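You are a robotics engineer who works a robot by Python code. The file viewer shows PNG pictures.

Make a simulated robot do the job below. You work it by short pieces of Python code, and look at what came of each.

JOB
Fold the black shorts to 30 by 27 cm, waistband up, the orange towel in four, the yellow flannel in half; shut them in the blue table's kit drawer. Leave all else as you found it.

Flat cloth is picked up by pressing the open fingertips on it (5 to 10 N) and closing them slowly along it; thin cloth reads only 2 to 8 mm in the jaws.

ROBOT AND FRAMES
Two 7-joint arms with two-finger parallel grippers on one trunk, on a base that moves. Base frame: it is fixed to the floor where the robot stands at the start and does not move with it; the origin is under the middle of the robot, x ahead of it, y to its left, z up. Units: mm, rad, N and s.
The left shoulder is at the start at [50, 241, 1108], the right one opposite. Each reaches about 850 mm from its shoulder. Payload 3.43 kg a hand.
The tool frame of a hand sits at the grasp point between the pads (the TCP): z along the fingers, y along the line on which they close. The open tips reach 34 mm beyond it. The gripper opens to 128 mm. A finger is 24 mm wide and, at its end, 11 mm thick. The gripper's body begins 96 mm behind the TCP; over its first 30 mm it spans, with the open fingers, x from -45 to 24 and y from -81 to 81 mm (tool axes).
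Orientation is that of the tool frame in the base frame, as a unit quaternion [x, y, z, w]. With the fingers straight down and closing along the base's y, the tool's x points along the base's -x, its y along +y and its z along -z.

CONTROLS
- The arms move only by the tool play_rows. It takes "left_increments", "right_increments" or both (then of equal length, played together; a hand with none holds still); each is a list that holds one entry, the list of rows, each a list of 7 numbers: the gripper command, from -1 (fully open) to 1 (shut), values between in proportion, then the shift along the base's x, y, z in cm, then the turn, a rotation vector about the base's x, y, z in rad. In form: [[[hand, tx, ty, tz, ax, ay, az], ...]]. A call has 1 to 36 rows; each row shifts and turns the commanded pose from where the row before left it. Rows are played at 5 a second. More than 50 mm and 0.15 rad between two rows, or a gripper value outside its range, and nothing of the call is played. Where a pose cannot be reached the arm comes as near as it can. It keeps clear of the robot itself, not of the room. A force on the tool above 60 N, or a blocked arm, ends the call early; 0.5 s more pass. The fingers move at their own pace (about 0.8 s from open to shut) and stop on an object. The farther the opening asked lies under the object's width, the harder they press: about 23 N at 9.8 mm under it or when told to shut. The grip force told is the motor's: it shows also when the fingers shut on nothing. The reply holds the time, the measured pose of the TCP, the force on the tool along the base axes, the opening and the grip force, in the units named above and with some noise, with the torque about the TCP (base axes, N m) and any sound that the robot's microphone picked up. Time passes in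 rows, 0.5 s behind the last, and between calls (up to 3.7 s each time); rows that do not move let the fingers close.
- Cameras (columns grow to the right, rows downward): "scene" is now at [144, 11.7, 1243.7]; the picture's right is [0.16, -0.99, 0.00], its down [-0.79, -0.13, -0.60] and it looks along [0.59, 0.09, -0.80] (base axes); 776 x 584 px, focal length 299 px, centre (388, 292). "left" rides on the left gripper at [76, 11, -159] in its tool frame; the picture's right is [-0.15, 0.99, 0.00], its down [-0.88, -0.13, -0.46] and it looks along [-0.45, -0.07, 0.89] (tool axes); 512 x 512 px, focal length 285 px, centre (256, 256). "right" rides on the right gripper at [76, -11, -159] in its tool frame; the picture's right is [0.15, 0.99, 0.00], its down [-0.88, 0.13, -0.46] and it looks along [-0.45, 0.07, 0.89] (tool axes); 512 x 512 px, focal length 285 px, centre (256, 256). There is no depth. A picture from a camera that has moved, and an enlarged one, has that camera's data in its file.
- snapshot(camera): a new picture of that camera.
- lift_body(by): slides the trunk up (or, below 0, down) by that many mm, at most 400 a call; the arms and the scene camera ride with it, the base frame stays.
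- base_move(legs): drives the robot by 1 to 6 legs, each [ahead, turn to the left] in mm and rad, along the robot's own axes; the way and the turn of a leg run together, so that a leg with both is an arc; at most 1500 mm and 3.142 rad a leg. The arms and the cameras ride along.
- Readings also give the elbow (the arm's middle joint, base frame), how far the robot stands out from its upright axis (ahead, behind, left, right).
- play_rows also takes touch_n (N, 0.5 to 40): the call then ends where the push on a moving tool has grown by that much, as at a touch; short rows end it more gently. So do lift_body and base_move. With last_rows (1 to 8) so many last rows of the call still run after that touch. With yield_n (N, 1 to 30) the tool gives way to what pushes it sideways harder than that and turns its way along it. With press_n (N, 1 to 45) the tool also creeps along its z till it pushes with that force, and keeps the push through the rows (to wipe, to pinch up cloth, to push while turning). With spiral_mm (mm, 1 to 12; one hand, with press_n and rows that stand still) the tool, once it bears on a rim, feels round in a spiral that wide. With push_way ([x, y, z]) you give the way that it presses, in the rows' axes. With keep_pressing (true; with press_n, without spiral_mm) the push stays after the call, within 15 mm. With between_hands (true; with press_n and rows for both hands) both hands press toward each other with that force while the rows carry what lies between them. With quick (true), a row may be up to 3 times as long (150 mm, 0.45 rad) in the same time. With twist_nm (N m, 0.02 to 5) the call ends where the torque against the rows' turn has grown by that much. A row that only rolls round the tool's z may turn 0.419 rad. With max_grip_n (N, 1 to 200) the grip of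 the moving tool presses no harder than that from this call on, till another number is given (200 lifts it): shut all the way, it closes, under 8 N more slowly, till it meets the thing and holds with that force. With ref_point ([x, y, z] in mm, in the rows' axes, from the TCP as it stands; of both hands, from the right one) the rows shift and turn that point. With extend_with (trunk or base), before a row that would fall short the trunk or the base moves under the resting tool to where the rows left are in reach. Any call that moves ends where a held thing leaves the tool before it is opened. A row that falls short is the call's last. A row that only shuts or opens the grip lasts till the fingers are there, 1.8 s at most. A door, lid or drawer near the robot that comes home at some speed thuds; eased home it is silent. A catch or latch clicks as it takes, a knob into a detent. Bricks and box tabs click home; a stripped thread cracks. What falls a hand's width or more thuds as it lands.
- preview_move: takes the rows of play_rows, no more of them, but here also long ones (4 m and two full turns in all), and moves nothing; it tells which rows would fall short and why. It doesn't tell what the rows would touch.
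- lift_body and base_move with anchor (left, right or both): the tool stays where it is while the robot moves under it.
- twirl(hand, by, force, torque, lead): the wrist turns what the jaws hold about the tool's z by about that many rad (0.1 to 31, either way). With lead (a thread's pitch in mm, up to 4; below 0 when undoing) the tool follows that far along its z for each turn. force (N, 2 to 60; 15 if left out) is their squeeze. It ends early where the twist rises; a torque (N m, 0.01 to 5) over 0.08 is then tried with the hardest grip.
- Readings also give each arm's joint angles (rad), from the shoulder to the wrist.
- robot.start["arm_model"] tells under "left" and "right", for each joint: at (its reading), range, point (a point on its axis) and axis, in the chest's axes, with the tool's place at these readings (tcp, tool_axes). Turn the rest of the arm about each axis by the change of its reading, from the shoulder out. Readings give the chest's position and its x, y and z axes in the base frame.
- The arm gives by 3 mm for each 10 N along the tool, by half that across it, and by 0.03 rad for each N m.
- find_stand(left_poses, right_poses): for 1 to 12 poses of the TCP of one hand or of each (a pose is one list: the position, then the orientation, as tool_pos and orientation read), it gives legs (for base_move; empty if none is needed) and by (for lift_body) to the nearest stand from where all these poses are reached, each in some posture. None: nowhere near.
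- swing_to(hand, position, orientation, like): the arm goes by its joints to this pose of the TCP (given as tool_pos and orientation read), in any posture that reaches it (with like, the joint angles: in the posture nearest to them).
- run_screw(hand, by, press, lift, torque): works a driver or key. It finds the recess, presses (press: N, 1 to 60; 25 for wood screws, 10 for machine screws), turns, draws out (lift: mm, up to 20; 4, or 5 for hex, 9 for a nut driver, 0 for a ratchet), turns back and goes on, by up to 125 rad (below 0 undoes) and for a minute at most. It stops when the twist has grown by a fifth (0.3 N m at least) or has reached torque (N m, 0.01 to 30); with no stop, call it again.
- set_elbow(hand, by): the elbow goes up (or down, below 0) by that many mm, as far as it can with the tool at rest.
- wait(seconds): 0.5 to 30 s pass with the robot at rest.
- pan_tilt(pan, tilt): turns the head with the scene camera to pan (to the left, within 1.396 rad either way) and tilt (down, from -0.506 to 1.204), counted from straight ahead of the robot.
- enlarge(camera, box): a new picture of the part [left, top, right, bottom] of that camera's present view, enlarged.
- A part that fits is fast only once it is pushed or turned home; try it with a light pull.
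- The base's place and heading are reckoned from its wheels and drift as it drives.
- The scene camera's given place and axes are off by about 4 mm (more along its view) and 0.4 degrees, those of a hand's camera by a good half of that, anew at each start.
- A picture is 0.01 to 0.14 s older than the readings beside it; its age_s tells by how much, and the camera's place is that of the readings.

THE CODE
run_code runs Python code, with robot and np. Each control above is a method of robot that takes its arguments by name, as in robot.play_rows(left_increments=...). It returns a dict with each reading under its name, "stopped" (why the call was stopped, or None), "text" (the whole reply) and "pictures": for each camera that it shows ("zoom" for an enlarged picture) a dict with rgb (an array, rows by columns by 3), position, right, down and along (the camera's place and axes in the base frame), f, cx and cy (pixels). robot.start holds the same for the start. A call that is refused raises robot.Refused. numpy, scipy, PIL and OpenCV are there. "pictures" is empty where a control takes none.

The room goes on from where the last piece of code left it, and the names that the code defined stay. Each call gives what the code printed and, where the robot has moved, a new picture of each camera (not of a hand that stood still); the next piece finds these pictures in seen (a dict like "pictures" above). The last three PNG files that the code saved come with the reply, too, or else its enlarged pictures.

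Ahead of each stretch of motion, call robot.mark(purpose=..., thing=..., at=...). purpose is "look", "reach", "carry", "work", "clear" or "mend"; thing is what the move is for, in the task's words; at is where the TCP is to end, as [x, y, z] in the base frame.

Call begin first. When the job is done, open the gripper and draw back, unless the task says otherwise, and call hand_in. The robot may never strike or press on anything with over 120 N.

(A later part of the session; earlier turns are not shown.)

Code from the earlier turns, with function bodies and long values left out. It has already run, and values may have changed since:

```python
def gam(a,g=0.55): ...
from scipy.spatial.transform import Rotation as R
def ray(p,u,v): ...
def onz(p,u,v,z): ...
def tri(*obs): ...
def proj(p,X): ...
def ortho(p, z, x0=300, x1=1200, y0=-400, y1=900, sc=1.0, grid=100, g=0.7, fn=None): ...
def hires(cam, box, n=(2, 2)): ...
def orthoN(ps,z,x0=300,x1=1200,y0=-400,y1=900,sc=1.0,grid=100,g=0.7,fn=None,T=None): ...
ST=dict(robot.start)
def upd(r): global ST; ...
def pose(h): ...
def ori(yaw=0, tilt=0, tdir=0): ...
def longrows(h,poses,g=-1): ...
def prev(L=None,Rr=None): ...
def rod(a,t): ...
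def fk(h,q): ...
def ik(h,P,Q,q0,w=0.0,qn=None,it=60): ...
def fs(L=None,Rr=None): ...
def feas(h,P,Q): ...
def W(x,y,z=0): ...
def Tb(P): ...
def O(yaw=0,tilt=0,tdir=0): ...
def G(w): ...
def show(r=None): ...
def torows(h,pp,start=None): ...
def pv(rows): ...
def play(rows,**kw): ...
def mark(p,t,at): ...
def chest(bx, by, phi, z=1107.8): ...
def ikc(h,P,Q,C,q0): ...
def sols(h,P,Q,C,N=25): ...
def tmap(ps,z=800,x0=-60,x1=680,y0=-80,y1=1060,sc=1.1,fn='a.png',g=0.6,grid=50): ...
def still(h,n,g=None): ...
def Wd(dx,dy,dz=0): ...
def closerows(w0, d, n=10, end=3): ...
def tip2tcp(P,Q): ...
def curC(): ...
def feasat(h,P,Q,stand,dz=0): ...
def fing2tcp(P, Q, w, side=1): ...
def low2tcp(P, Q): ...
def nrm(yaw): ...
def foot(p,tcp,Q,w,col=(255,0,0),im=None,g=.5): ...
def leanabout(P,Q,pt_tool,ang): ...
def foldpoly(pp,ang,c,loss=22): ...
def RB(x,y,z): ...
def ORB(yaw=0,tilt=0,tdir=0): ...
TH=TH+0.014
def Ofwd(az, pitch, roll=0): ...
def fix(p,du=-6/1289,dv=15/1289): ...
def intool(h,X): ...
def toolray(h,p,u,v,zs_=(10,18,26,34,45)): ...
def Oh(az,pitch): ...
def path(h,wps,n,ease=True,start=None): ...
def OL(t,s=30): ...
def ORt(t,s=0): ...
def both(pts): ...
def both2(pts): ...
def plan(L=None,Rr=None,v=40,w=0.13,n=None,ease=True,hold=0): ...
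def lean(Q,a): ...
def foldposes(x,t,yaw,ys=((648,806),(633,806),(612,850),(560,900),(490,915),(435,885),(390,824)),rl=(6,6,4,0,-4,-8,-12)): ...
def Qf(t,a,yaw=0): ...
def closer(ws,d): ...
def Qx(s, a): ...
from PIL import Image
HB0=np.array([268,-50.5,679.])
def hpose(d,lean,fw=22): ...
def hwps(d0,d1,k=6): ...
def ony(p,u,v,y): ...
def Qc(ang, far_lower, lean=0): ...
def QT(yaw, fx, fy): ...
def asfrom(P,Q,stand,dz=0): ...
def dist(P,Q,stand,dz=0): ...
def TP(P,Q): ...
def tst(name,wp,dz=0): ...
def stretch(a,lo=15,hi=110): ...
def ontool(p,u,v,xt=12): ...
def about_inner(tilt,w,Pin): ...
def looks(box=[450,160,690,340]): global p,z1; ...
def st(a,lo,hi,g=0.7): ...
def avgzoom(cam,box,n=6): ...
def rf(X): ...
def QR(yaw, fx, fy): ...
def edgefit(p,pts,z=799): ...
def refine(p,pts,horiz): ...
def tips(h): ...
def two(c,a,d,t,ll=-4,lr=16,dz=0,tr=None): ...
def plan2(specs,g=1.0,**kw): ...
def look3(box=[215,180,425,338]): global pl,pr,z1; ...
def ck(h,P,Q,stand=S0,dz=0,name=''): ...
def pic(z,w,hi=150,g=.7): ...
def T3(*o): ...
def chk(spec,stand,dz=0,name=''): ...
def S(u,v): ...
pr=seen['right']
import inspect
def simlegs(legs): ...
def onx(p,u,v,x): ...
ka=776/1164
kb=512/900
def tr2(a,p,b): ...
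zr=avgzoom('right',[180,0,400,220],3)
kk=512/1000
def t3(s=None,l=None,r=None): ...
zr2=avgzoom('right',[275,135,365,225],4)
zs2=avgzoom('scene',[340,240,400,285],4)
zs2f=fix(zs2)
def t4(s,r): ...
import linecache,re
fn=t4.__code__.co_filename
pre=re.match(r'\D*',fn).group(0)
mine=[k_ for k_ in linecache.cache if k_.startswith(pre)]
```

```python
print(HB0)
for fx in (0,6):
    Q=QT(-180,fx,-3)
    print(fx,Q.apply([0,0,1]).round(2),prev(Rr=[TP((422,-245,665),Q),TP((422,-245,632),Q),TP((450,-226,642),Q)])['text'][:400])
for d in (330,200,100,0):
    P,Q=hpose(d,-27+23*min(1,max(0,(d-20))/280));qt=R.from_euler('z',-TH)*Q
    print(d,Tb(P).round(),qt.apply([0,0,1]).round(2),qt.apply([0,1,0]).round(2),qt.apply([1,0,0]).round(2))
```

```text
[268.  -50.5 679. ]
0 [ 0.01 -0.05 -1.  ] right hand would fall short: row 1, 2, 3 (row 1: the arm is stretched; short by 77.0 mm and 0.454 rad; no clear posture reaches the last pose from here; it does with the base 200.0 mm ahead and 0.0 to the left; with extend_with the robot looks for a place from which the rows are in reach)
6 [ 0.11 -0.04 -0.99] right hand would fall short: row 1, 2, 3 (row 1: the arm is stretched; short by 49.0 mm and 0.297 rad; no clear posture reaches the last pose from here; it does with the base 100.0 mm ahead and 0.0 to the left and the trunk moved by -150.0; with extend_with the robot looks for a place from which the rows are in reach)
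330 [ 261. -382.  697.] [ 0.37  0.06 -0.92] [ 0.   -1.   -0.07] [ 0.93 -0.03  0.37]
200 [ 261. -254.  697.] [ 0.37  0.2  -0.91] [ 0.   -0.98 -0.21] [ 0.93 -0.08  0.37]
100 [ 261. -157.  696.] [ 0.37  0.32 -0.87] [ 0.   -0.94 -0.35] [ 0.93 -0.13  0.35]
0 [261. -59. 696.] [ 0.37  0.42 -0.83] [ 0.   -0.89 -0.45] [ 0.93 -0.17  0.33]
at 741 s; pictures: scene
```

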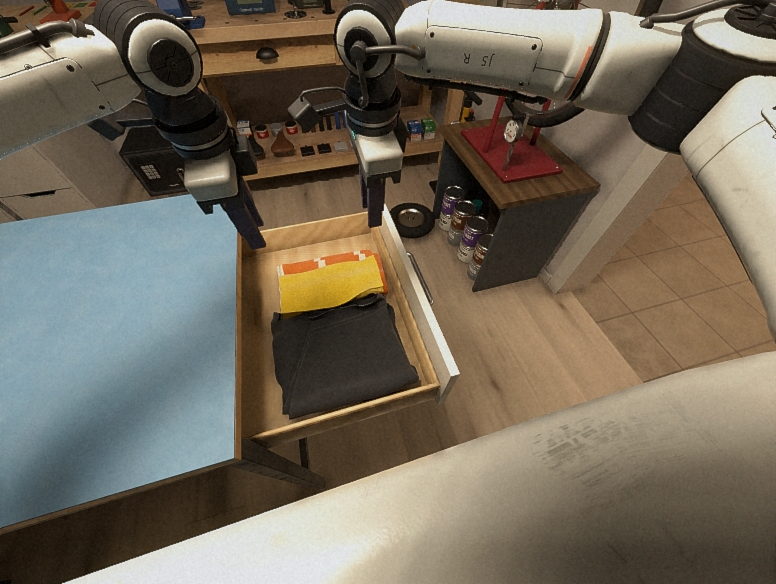

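```python
b=ST['robot x, y, heading'];S1=(*Tb([b[0],b[1],0])[:2],np.degrees(b[2]-TH));print(S1)
for dz in (0,-80,-140):
    for fx in (12,18,24):
        ck('right',(431,-245,634),QT(-180,fx,-3),S1,dz,f'fx{fx}')
    for fx in (24,30):
        ck('right',(462,-226,645),QT(-180,fx,-3),S1,dz,f'end fx{fx}')
```

```text
(np.float64(-262.48460504117287), np.float64(-162.97650523342912), np.float64(0.11459155902616315))
fx12 right (431, -245, 634) 0 -> right hand would fall short: row 1 (row 1: the arm is stretched; short by 43.0 mm and 0.227 rad; the last pose is in reach with the trunk moved by -150.0 mm; with extend_with the robot looks for a place from which the rows are in reach)
fx18 right (431, -245, 634) 0 -> right hand would fall short: row 1 (row 1: the arm is stretched; short by 12.0 mm and 0.07 rad; the last pose is in reach with the trunk moved by -50.0 mm; with extend_with the robot looks for a place from which the rows are in reach)
fx24 right (431, -245, 634) 0 -> every row is in reach
end fx24 right (462, -226, 645) 0 -> right hand would fall short: row 1 (row 1: the arm is stretched; short by 24.0 mm and 0.14 rad; the last pose is in reach with the trunk moved by -100.0 mm; with extend_with the robot looks for a place from which the rows are in reach)
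end fx30 right (462, -226, 645) 0 -> every row is in reach
fx12 right (431, -245, 634) -80 -> right hand would fall short: row 1 (row 1: the arm is stretched; short by 14.0 mm and 0.087 rad; the last pose is in reach with the trunk moved by -100.0 mm; with extend_with the robot looks for a place from which the rows are in reach)
fx18 right (431, -245, 634) -80 -> every row is in reach
fx24 right (431, -245, 634) -80 -> every row is in reach
end fx24 right (462, -226, 645) -80 -> every row is in reach
end fx30 right (462, -226, 645) -80 -> every row is in reach
fx12 right (431, -245, 634) -140 -> every row is in reach
fx18 right (431, -245, 634) -140 -> every row is in reach
fx24 right (431, -245, 634) -140 -> every row is in reach
end fx24 right (462, -226, 645) -140 -> every row is in reach
end fx30 right (462, -226, 645) -140 -> every row is in reach
at 741 s; pictures: scene
```

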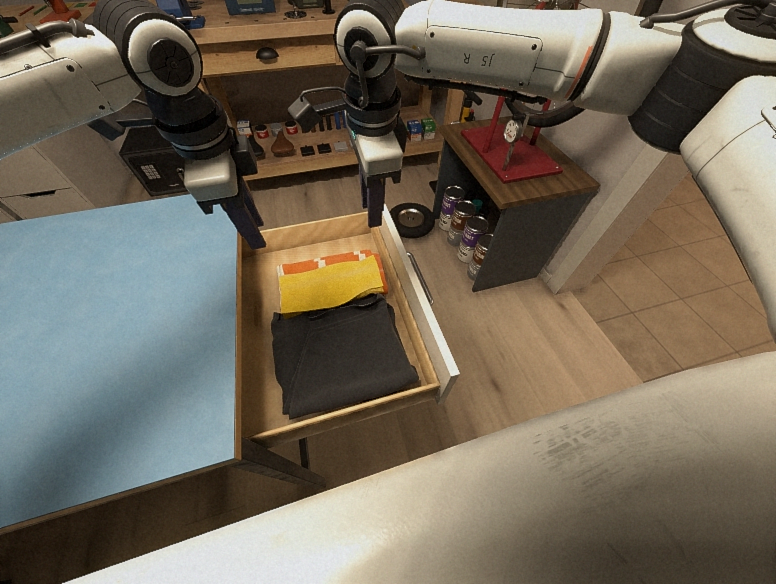

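```python
Qp=QT(-180,19,-2)
mark('mend','orange towel, even its top layer',TP((426,-245,672),Qp)[0])
r=upd(robot.lift_body(by=-90));show(r)
Lw=[(*TP((285,-70,860),QT(-90,10,0)),G(60)),(*TP((200,130,900),QT(-80,10,0)),-1.0)]
Rw=[(*TP((365,-250,765),QT(-140,16,-2)),G(30)),(*TP((412,-245,705),QT(-176,19,-2)),G(30)),(*TP((424,-245,672),Qp),G(30))]
rows=plan(L=Lw,Rr=Rw,v=35,w=0.14);t=pv(rows)
if 'every row' in t: r=play(rows);show(r)
print(tips('right'))
look3([280,200,420,305])
```

```text
left T [296.1 -83.7 825.1] z [ 0.17 -0.01 -0.99] y [ 0.99 -0.01  0.17] w 33.8 F [1.1, 2.4, 1.2] gf 0.0 q [ 1.64  0.34 -1.53  1.38  1.48 -1.56 -0.55]
right T [ 293.1 -283.7  824.1] z [ 0.17 -0.   -0.99] y [ 0.99 -0.01  0.17] w 34.3 F [0.1, -2.6, -1.2] gf 0.0 q [ 1.7   0.46 -1.62  1.46 -1.6   1.5  -0.56]
base T [-262. -163.] -0.0 chest z 1010.4 t 742.9 stopped None
  > stops so far: 4, the hardest at 71 N
preview 15 rows: every row is in reach
left T [193.2 129.8 933. ] z [ 0.18  0.   -0.98] y [0.97 0.17 0.17] w 127.9 F [0.3, 0.5, 3.4] gf 0.1 q [ 1.8   1.02 -1.36  1.86  1.67 -1.82 -0.56]
right T [ 413.  -244.6  703.6] z [ 0.32 -0.04 -0.95] y [-0.01 -1.    0.04] w 31.2 F [-1.2, -0.6, -2.6] gf 0.0 q [ 1.45  0.09 -1.65  0.78 -1.85  1.2   0.77]
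base T [-262. -163.] -0.0 chest z 1009.9 t 746.2 stopped None
  > left joints allow a turn about the tool's z of: [2.443, -3.491]
  > right joints allow a turn about the tool's z of: [2.269, -3.665]
  > stops so far: 4, the hardest at 71 N
[[423.9, -261.4, 672.0], [424.1, -230.2, 670.9]]
at 746 s; pictures: scene, right, left, a.png, b.png
```

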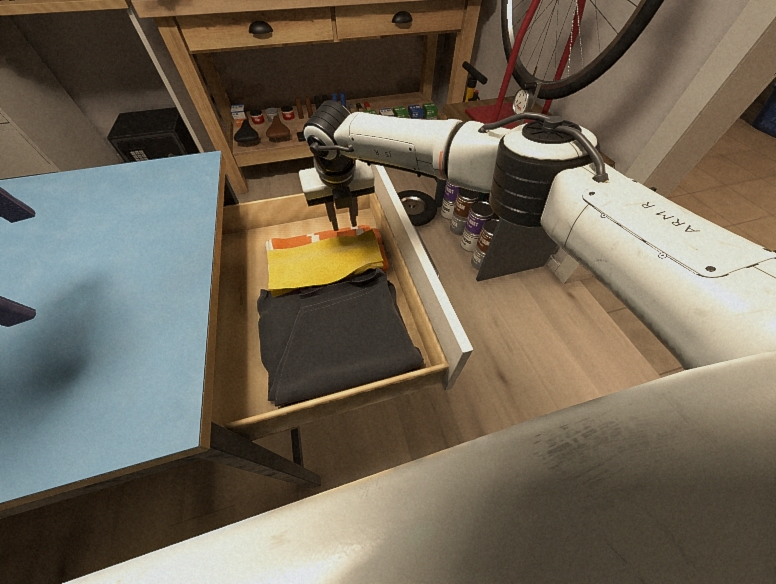

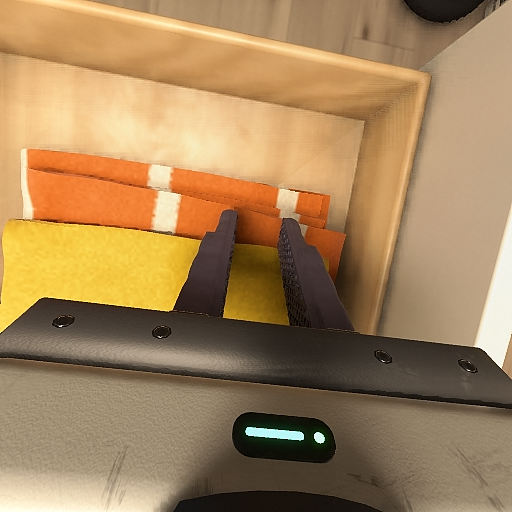

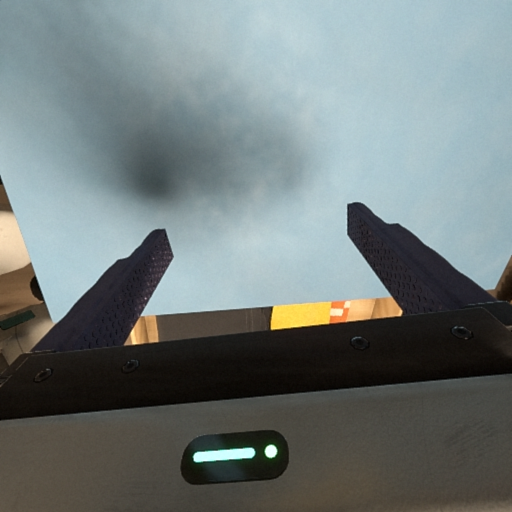

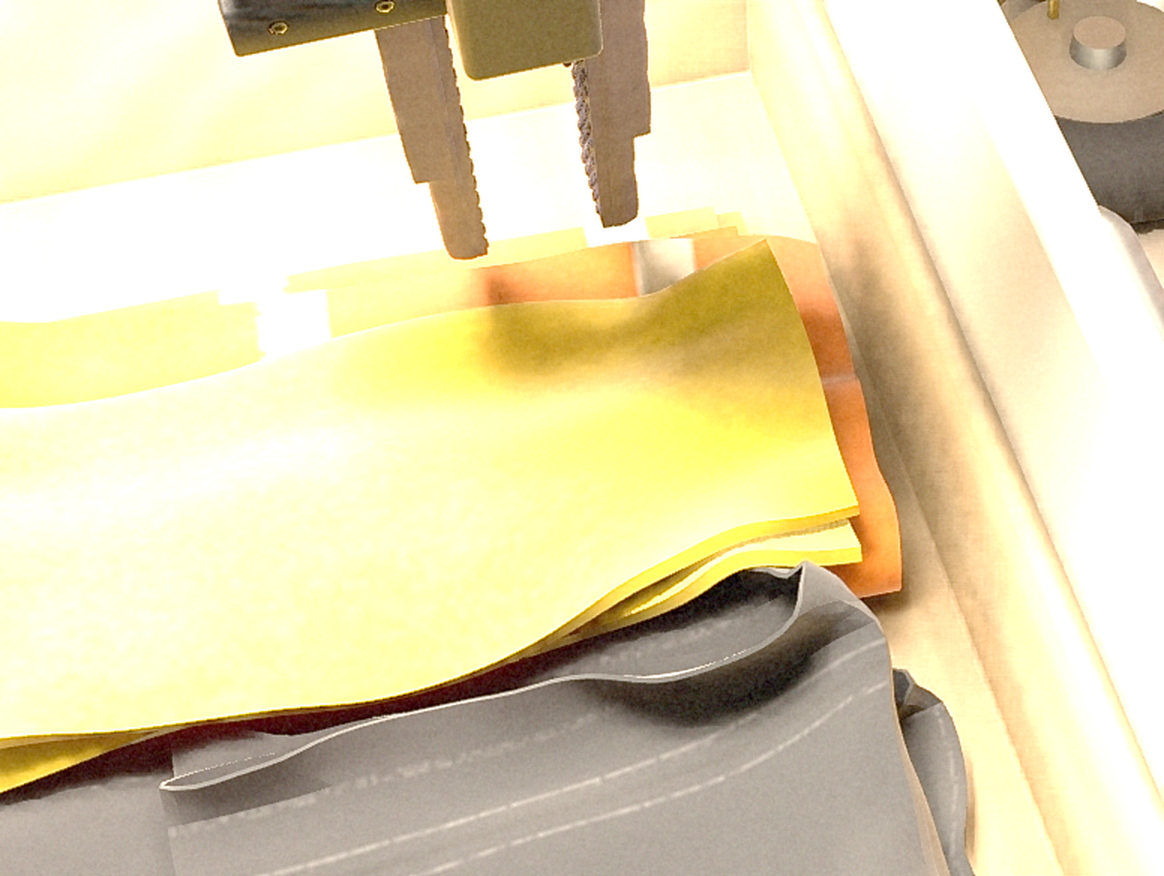

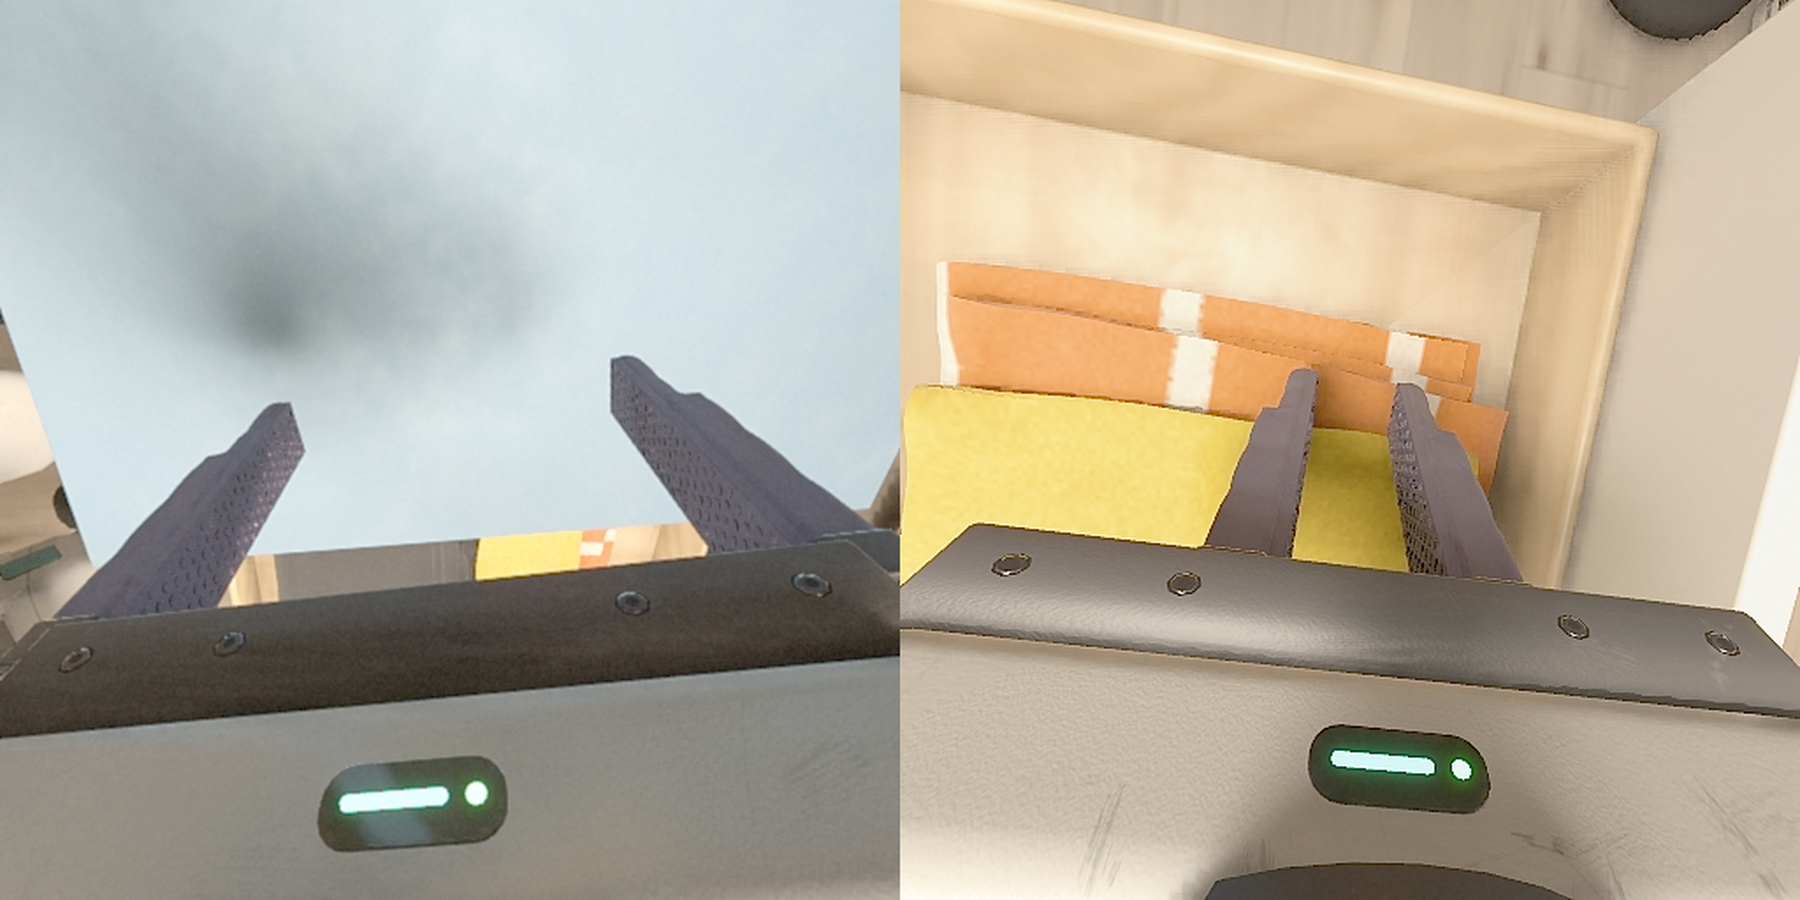

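```python
for nm,(u,v,z) in dict(L1e=(455,374,642),L1e2=(385,358,642),L1c=(607,412,633),L2c=(572,388,638),L3c=(567,343,630),L4c=(580,345,623),L3e=(455,321,631),fl=(450,431,655),fl2=(330,418,655),L1left=(50,296,650),L3left=(48,262,636),wall=(641,213,618)).items(): print(nm,Tb(onz(pr,u*kb,v*kb,z)).round(1))
print(Tb(pr['position']).round())
```

```text
L1e [ 436.5 -248.7  642. ]
L1e2 [ 439.4 -215.5  642. ]
L1c [ 427.9 -328.6  633. ]
L2c [ 437.3 -306.9  638. ]
L3c [ 459.1 -303.2  630. ]
L4c [ 459.7 -312.3  623. ]
L3e [ 461.7 -246.3  631. ]
fl [ 410.8 -248.6  655. ]
fl2 [ 410.  -195.2  655. ]
L1left [445.9 -75.7 650. ]
L3left [461.  -65.4 636. ]
wall [ 529.2 -334.1  618. ]
[ 434. -227.  879.]
at 746 s; pictures: none, as the robot has not moved
```

```python
mark('mend','orange towel, even its top layer',TP((430,-238,640),Qp)[0])
rows=plan(Rr=[(*TP((430,-245,648),Qp),G(30))],v=14);t=pv(rows)
if 'every row' in t:
    r=play(rows)
    rr=still('right',6,G(30))+closer([25,20,14,8],(0,8))
    r=play({'right':rr},press_n=4,push_way=[0,0,-1]);show(r);print(tips('right'))
look3([280,200,420,305])
zs=avgzoom('scene',[290,205,400,288],3);Image.fromarray(st(zs['rgb'],0,230,.8)).resize((1164,876),Image.LANCZOS).save('a.png')
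```

```text
preview 3 rows: every row is in reach
left T [192.9 129.8 933.2] z [ 0.18  0.   -0.98] y [0.97 0.17 0.18] w 127.9 F [0.3, 0.6, 3.3] gf 0.1 q [ 1.81  1.02 -1.36  1.86  1.67 -1.82 -0.56]
right T [ 419.7 -236.4  666.2] z [ 0.34 -0.03 -0.94] y [-0.01 -1.    0.03] w 0.0 F [-1.3, -4.0, 3.1] gf 0.8 q [ 1.38  0.02 -1.66  0.64 -1.86  1.12  0.72]
base T [-262. -163.] -0.0 chest z 1009.9 t 750.6 stopped None
  > right joints allow a turn about the tool's z of: [2.269, -3.665]
  > stops so far: 4, the hardest at 71 N
[[431.1, -237.4, 634.2], [431.1, -237.4, 634.2]]
at 751 s; pictures: scene, right, b.png, a.png
```

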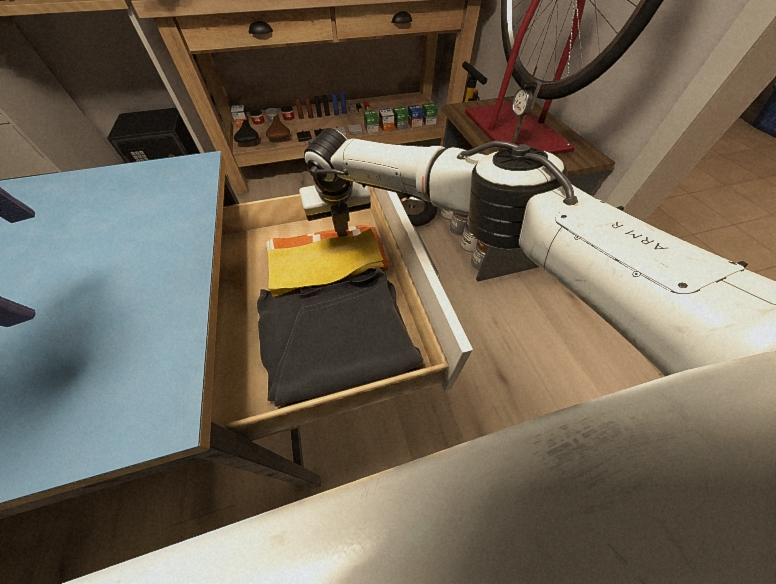

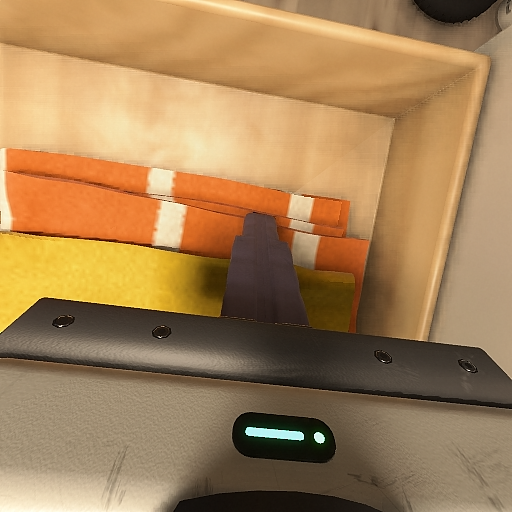

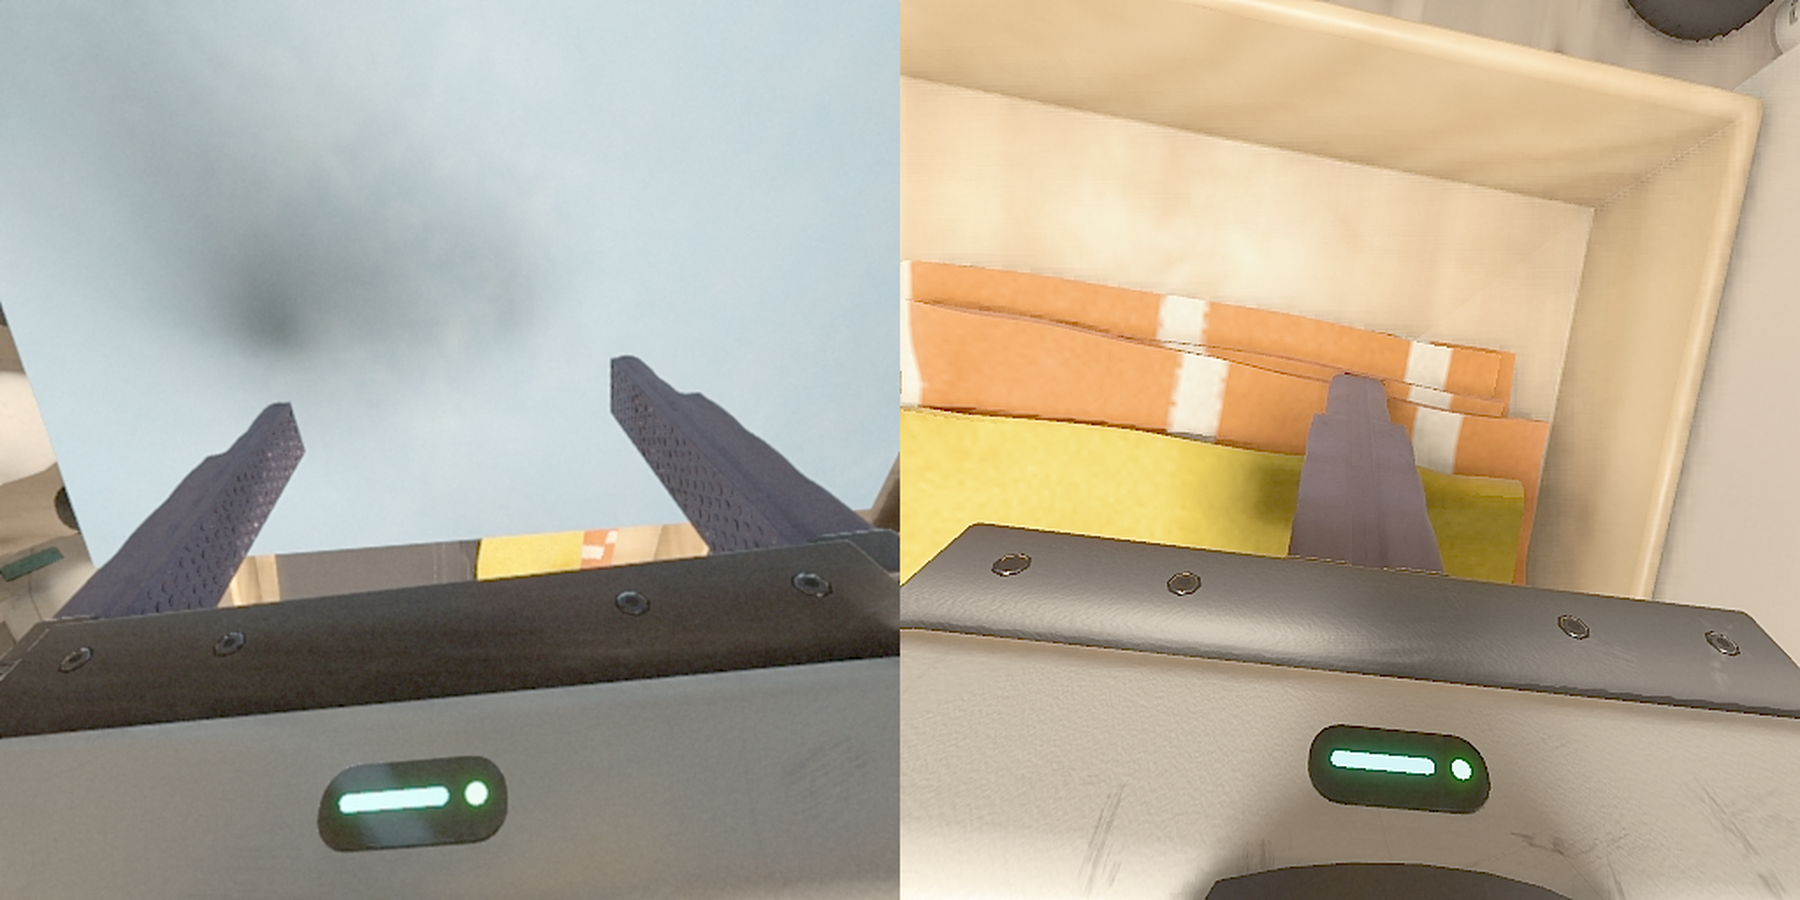

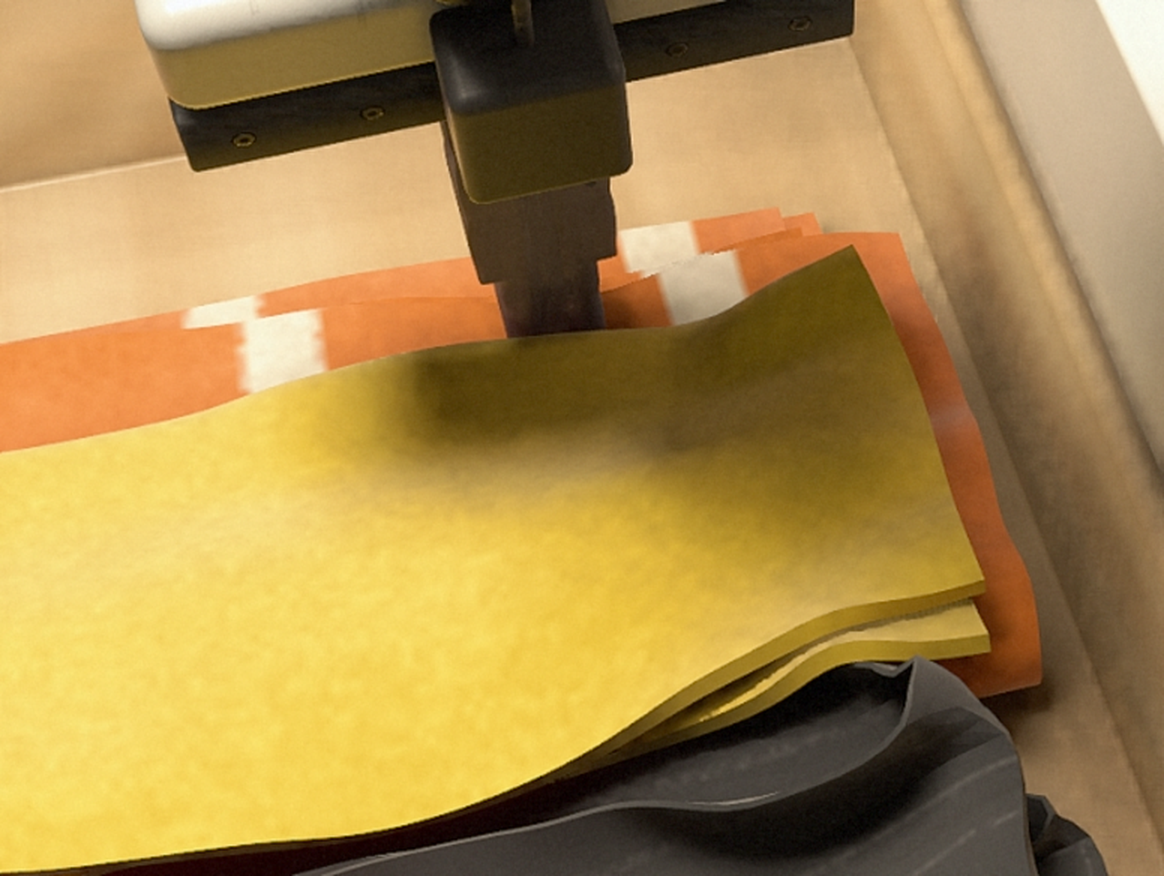

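```python
mark('mend','orange towel, stroke its top layer even',TP((456,-230,634),Qp)[0])
d=Wd(3.2,0.9)/10
rr=[[1.0,*map(float,d),0.,0.,0.] for _ in range(4)]
pv({'right':rr})
r=play({'right':rr},press_n=4,push_way=[0,0,-1]);show(r);print(tips('right'))
def lk():
    global pr,zs
    pr=robot.snapshot(camera='right')['pictures']['right']
    Image.fromarray(gam(pr['rgb'],.8)[80:330]).resize((1536,750),Image.LANCZOS).save('b.png')
    zs=avgzoom('scene',[255,195,405,308],3);Image.fromarray(st(zs['rgb'],0,230,.8)).resize((1164,876),Image.LANCZOS).save('a.png')
    tmap([pr],z=638,x0=380,x1=540,y0=-350,y1=-40,sc=4,fn='c.png',g=0.9,grid=25)
lk()
```

```text
preview 4 rows: every row is in reach
left T [192.7 130.  933.3] z [ 0.18  0.   -0.98] y [0.97 0.17 0.17] w 127.9 F [0.1, 0.6, 3.2] gf 0.0 q [ 1.81  1.02 -1.36  1.86  1.67 -1.82 -0.56]
right T [ 431.4 -231.8  665.7] z [ 0.33 -0.03 -0.94] y [-0.01 -1.    0.03] w 0.0 F [-2.6, -2.0, 1.7] gf 0.7 q [ 1.37 -0.09 -1.63  0.42 -1.83  1.1   0.6 ]
base T [-262. -163.] 0.1 chest z 1009.9 t 752.0 stopped None
  > right joints allow a turn about the tool's z of: [2.443, -3.491]
  > stops so far: 4, the hardest at 71 N
[[442.6, -232.8, 633.6], [442.6, -232.8, 633.6]]
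at 752 s; pictures: scene, right, b.png, a.png, c.png
```

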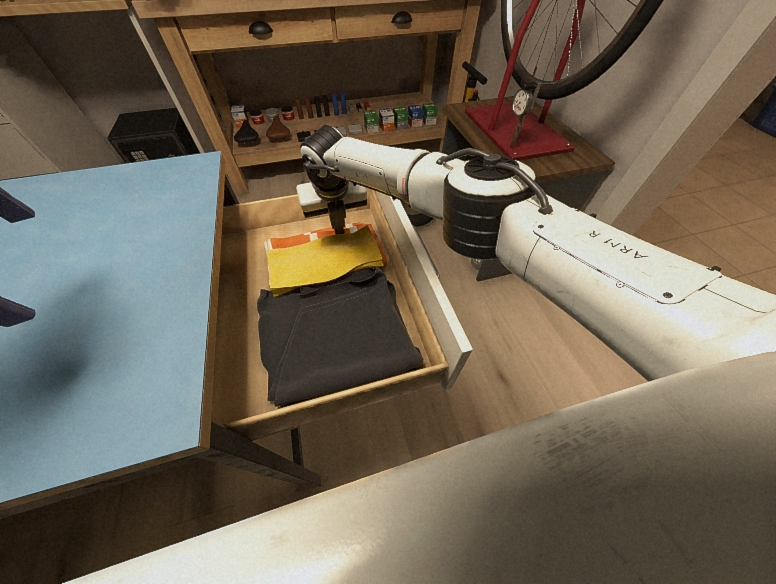

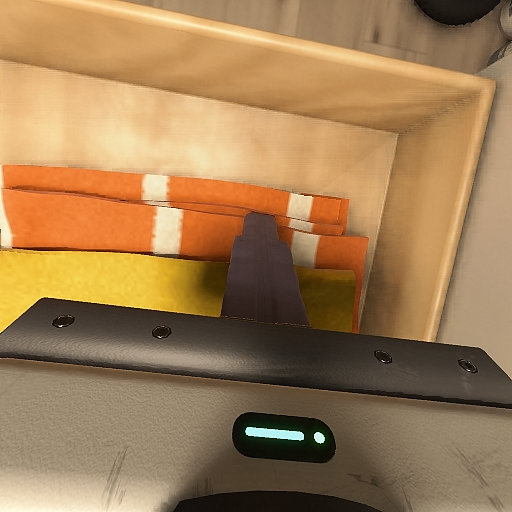

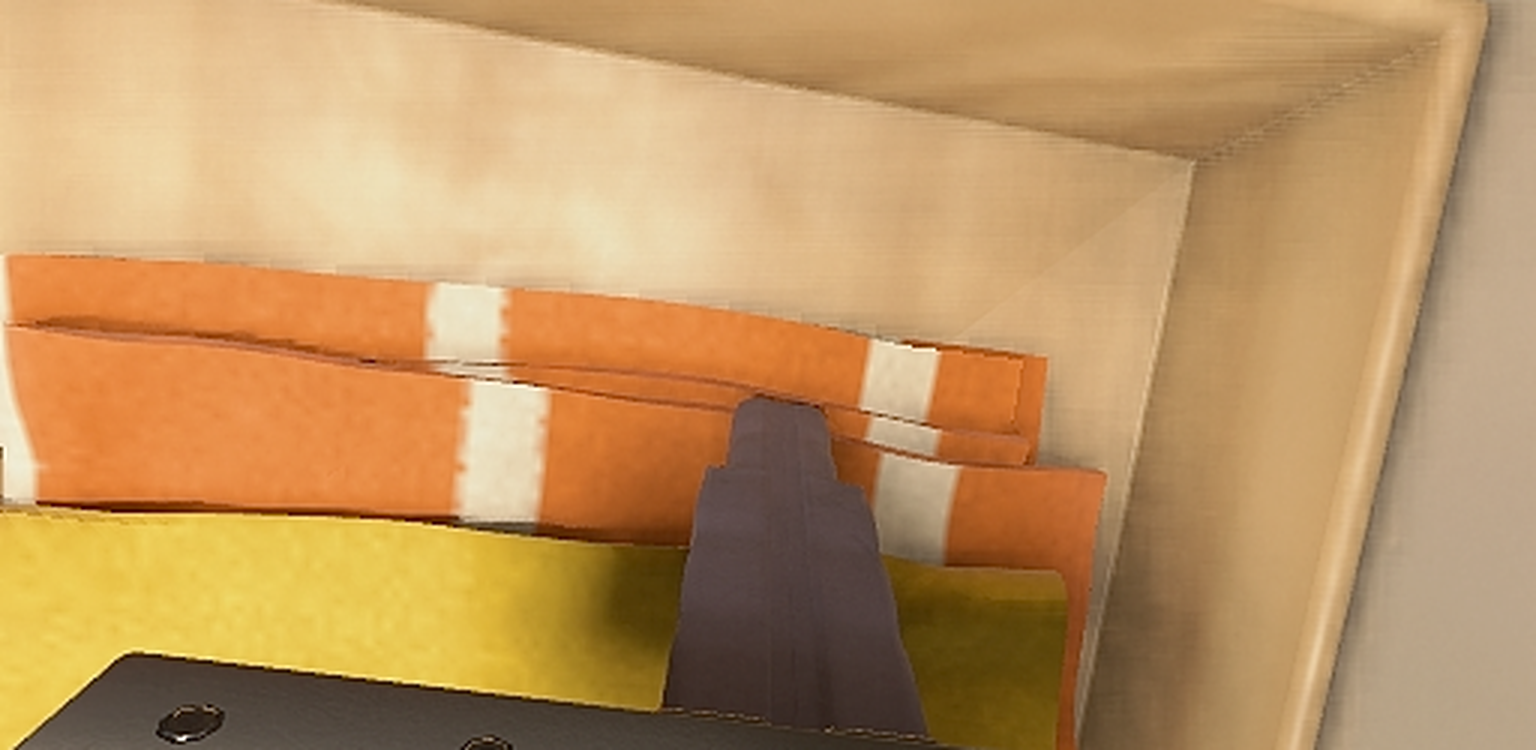

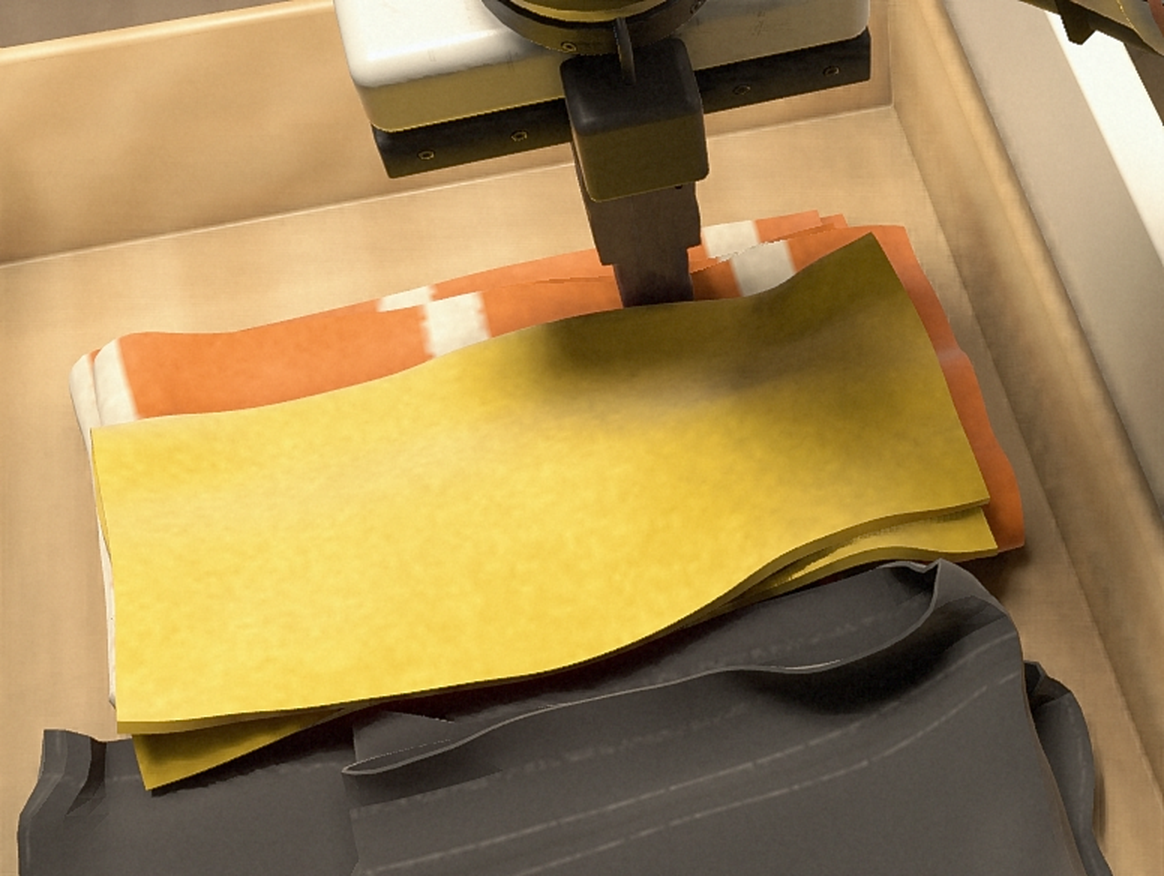

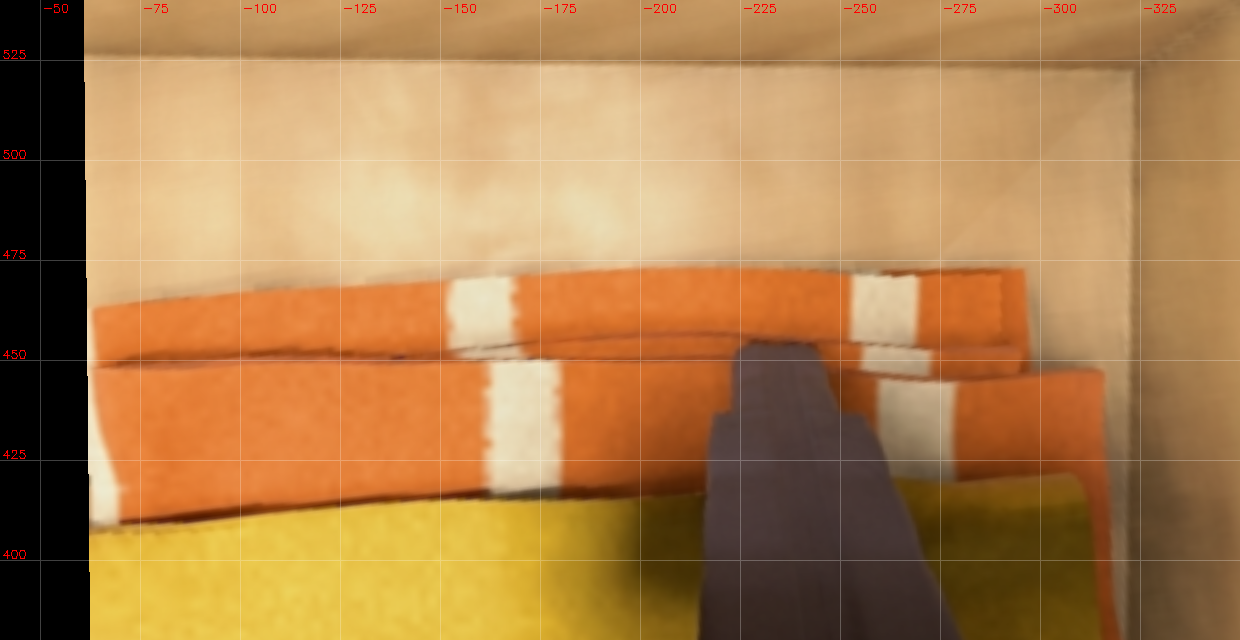

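```python
Qp=QT(-180,14,-1)
mark('mend','orange towel, even its top layer',TP((441,-232,634),Qp)[0])
rows=plan(Rr=[(*TP((441,-235,650),QT(-180,20,-2)),1.0),(*TP((440,-238,660),QT(-180,20,-2)),G(42))],n=4);r=play(rows)
r=upd(robot.lift_body(by=-70,anchor='both'))
rows=plan(Rr=[(*TP((441,-240,647),Qp),G(42))],n=3);t=pv(rows)
print(prev(Rr=[TP((441,-240,628),Qp),TP((468,-226,645),QT(-180,21,-1))])['text'][:300])
show(r)
if 'every row' in t: r=play(rows);show(r)
lk()
```

```text
preview 3 rows: every row is in reach
every row is in reach
left T [193.4 129.4 933.9] z [ 0.18  0.   -0.98] y [0.97 0.17 0.17] w 127.9 F [1.4, -0.3, 2.9] gf 0.1 q [ 1.92  0.94 -1.3   1.72  1.74 -1.96 -0.58]
right T [ 428.8 -236.4  689.4] z [ 0.34 -0.04 -0.94] y [-0.01 -1.    0.04] w 42.2 F [0.1, -1.8, -1.5] gf 0.1 q [ 1.53  0.05 -1.61  0.71 -1.82  1.26  0.71]
base T [-262. -163.] -0.0 chest z 942.1 t 755.0 stopped None
  > stops so far: 4, the hardest at 71 N
left T [193.4 129.7 933.1] z [ 0.18  0.   -0.98] y [0.97 0.17 0.18] w 127.9 F [0.1, 0.1, 3.5] gf 0.1 q [ 1.92  0.94 -1.3   1.72  1.74 -1.96 -0.58]
right T [ 431.9 -240.4  679.1] z [ 0.24 -0.01 -0.97] y [-0.   -1.    0.01] w 42.2 F [-0.6, -1.2, -1.4] gf 0.0 q [ 1.51 -0.14 -1.55  0.26 -1.72  1.3   0.43]
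base T [-262. -163.] -0.0 chest z 942.1 t 756.1 stopped None
  > right joints allow a turn about the tool's z of: [2.618, -3.316]
  > stops so far: 4, the hardest at 71 N
at 756 s; pictures: scene, right, b.png, a.png, c.png
```

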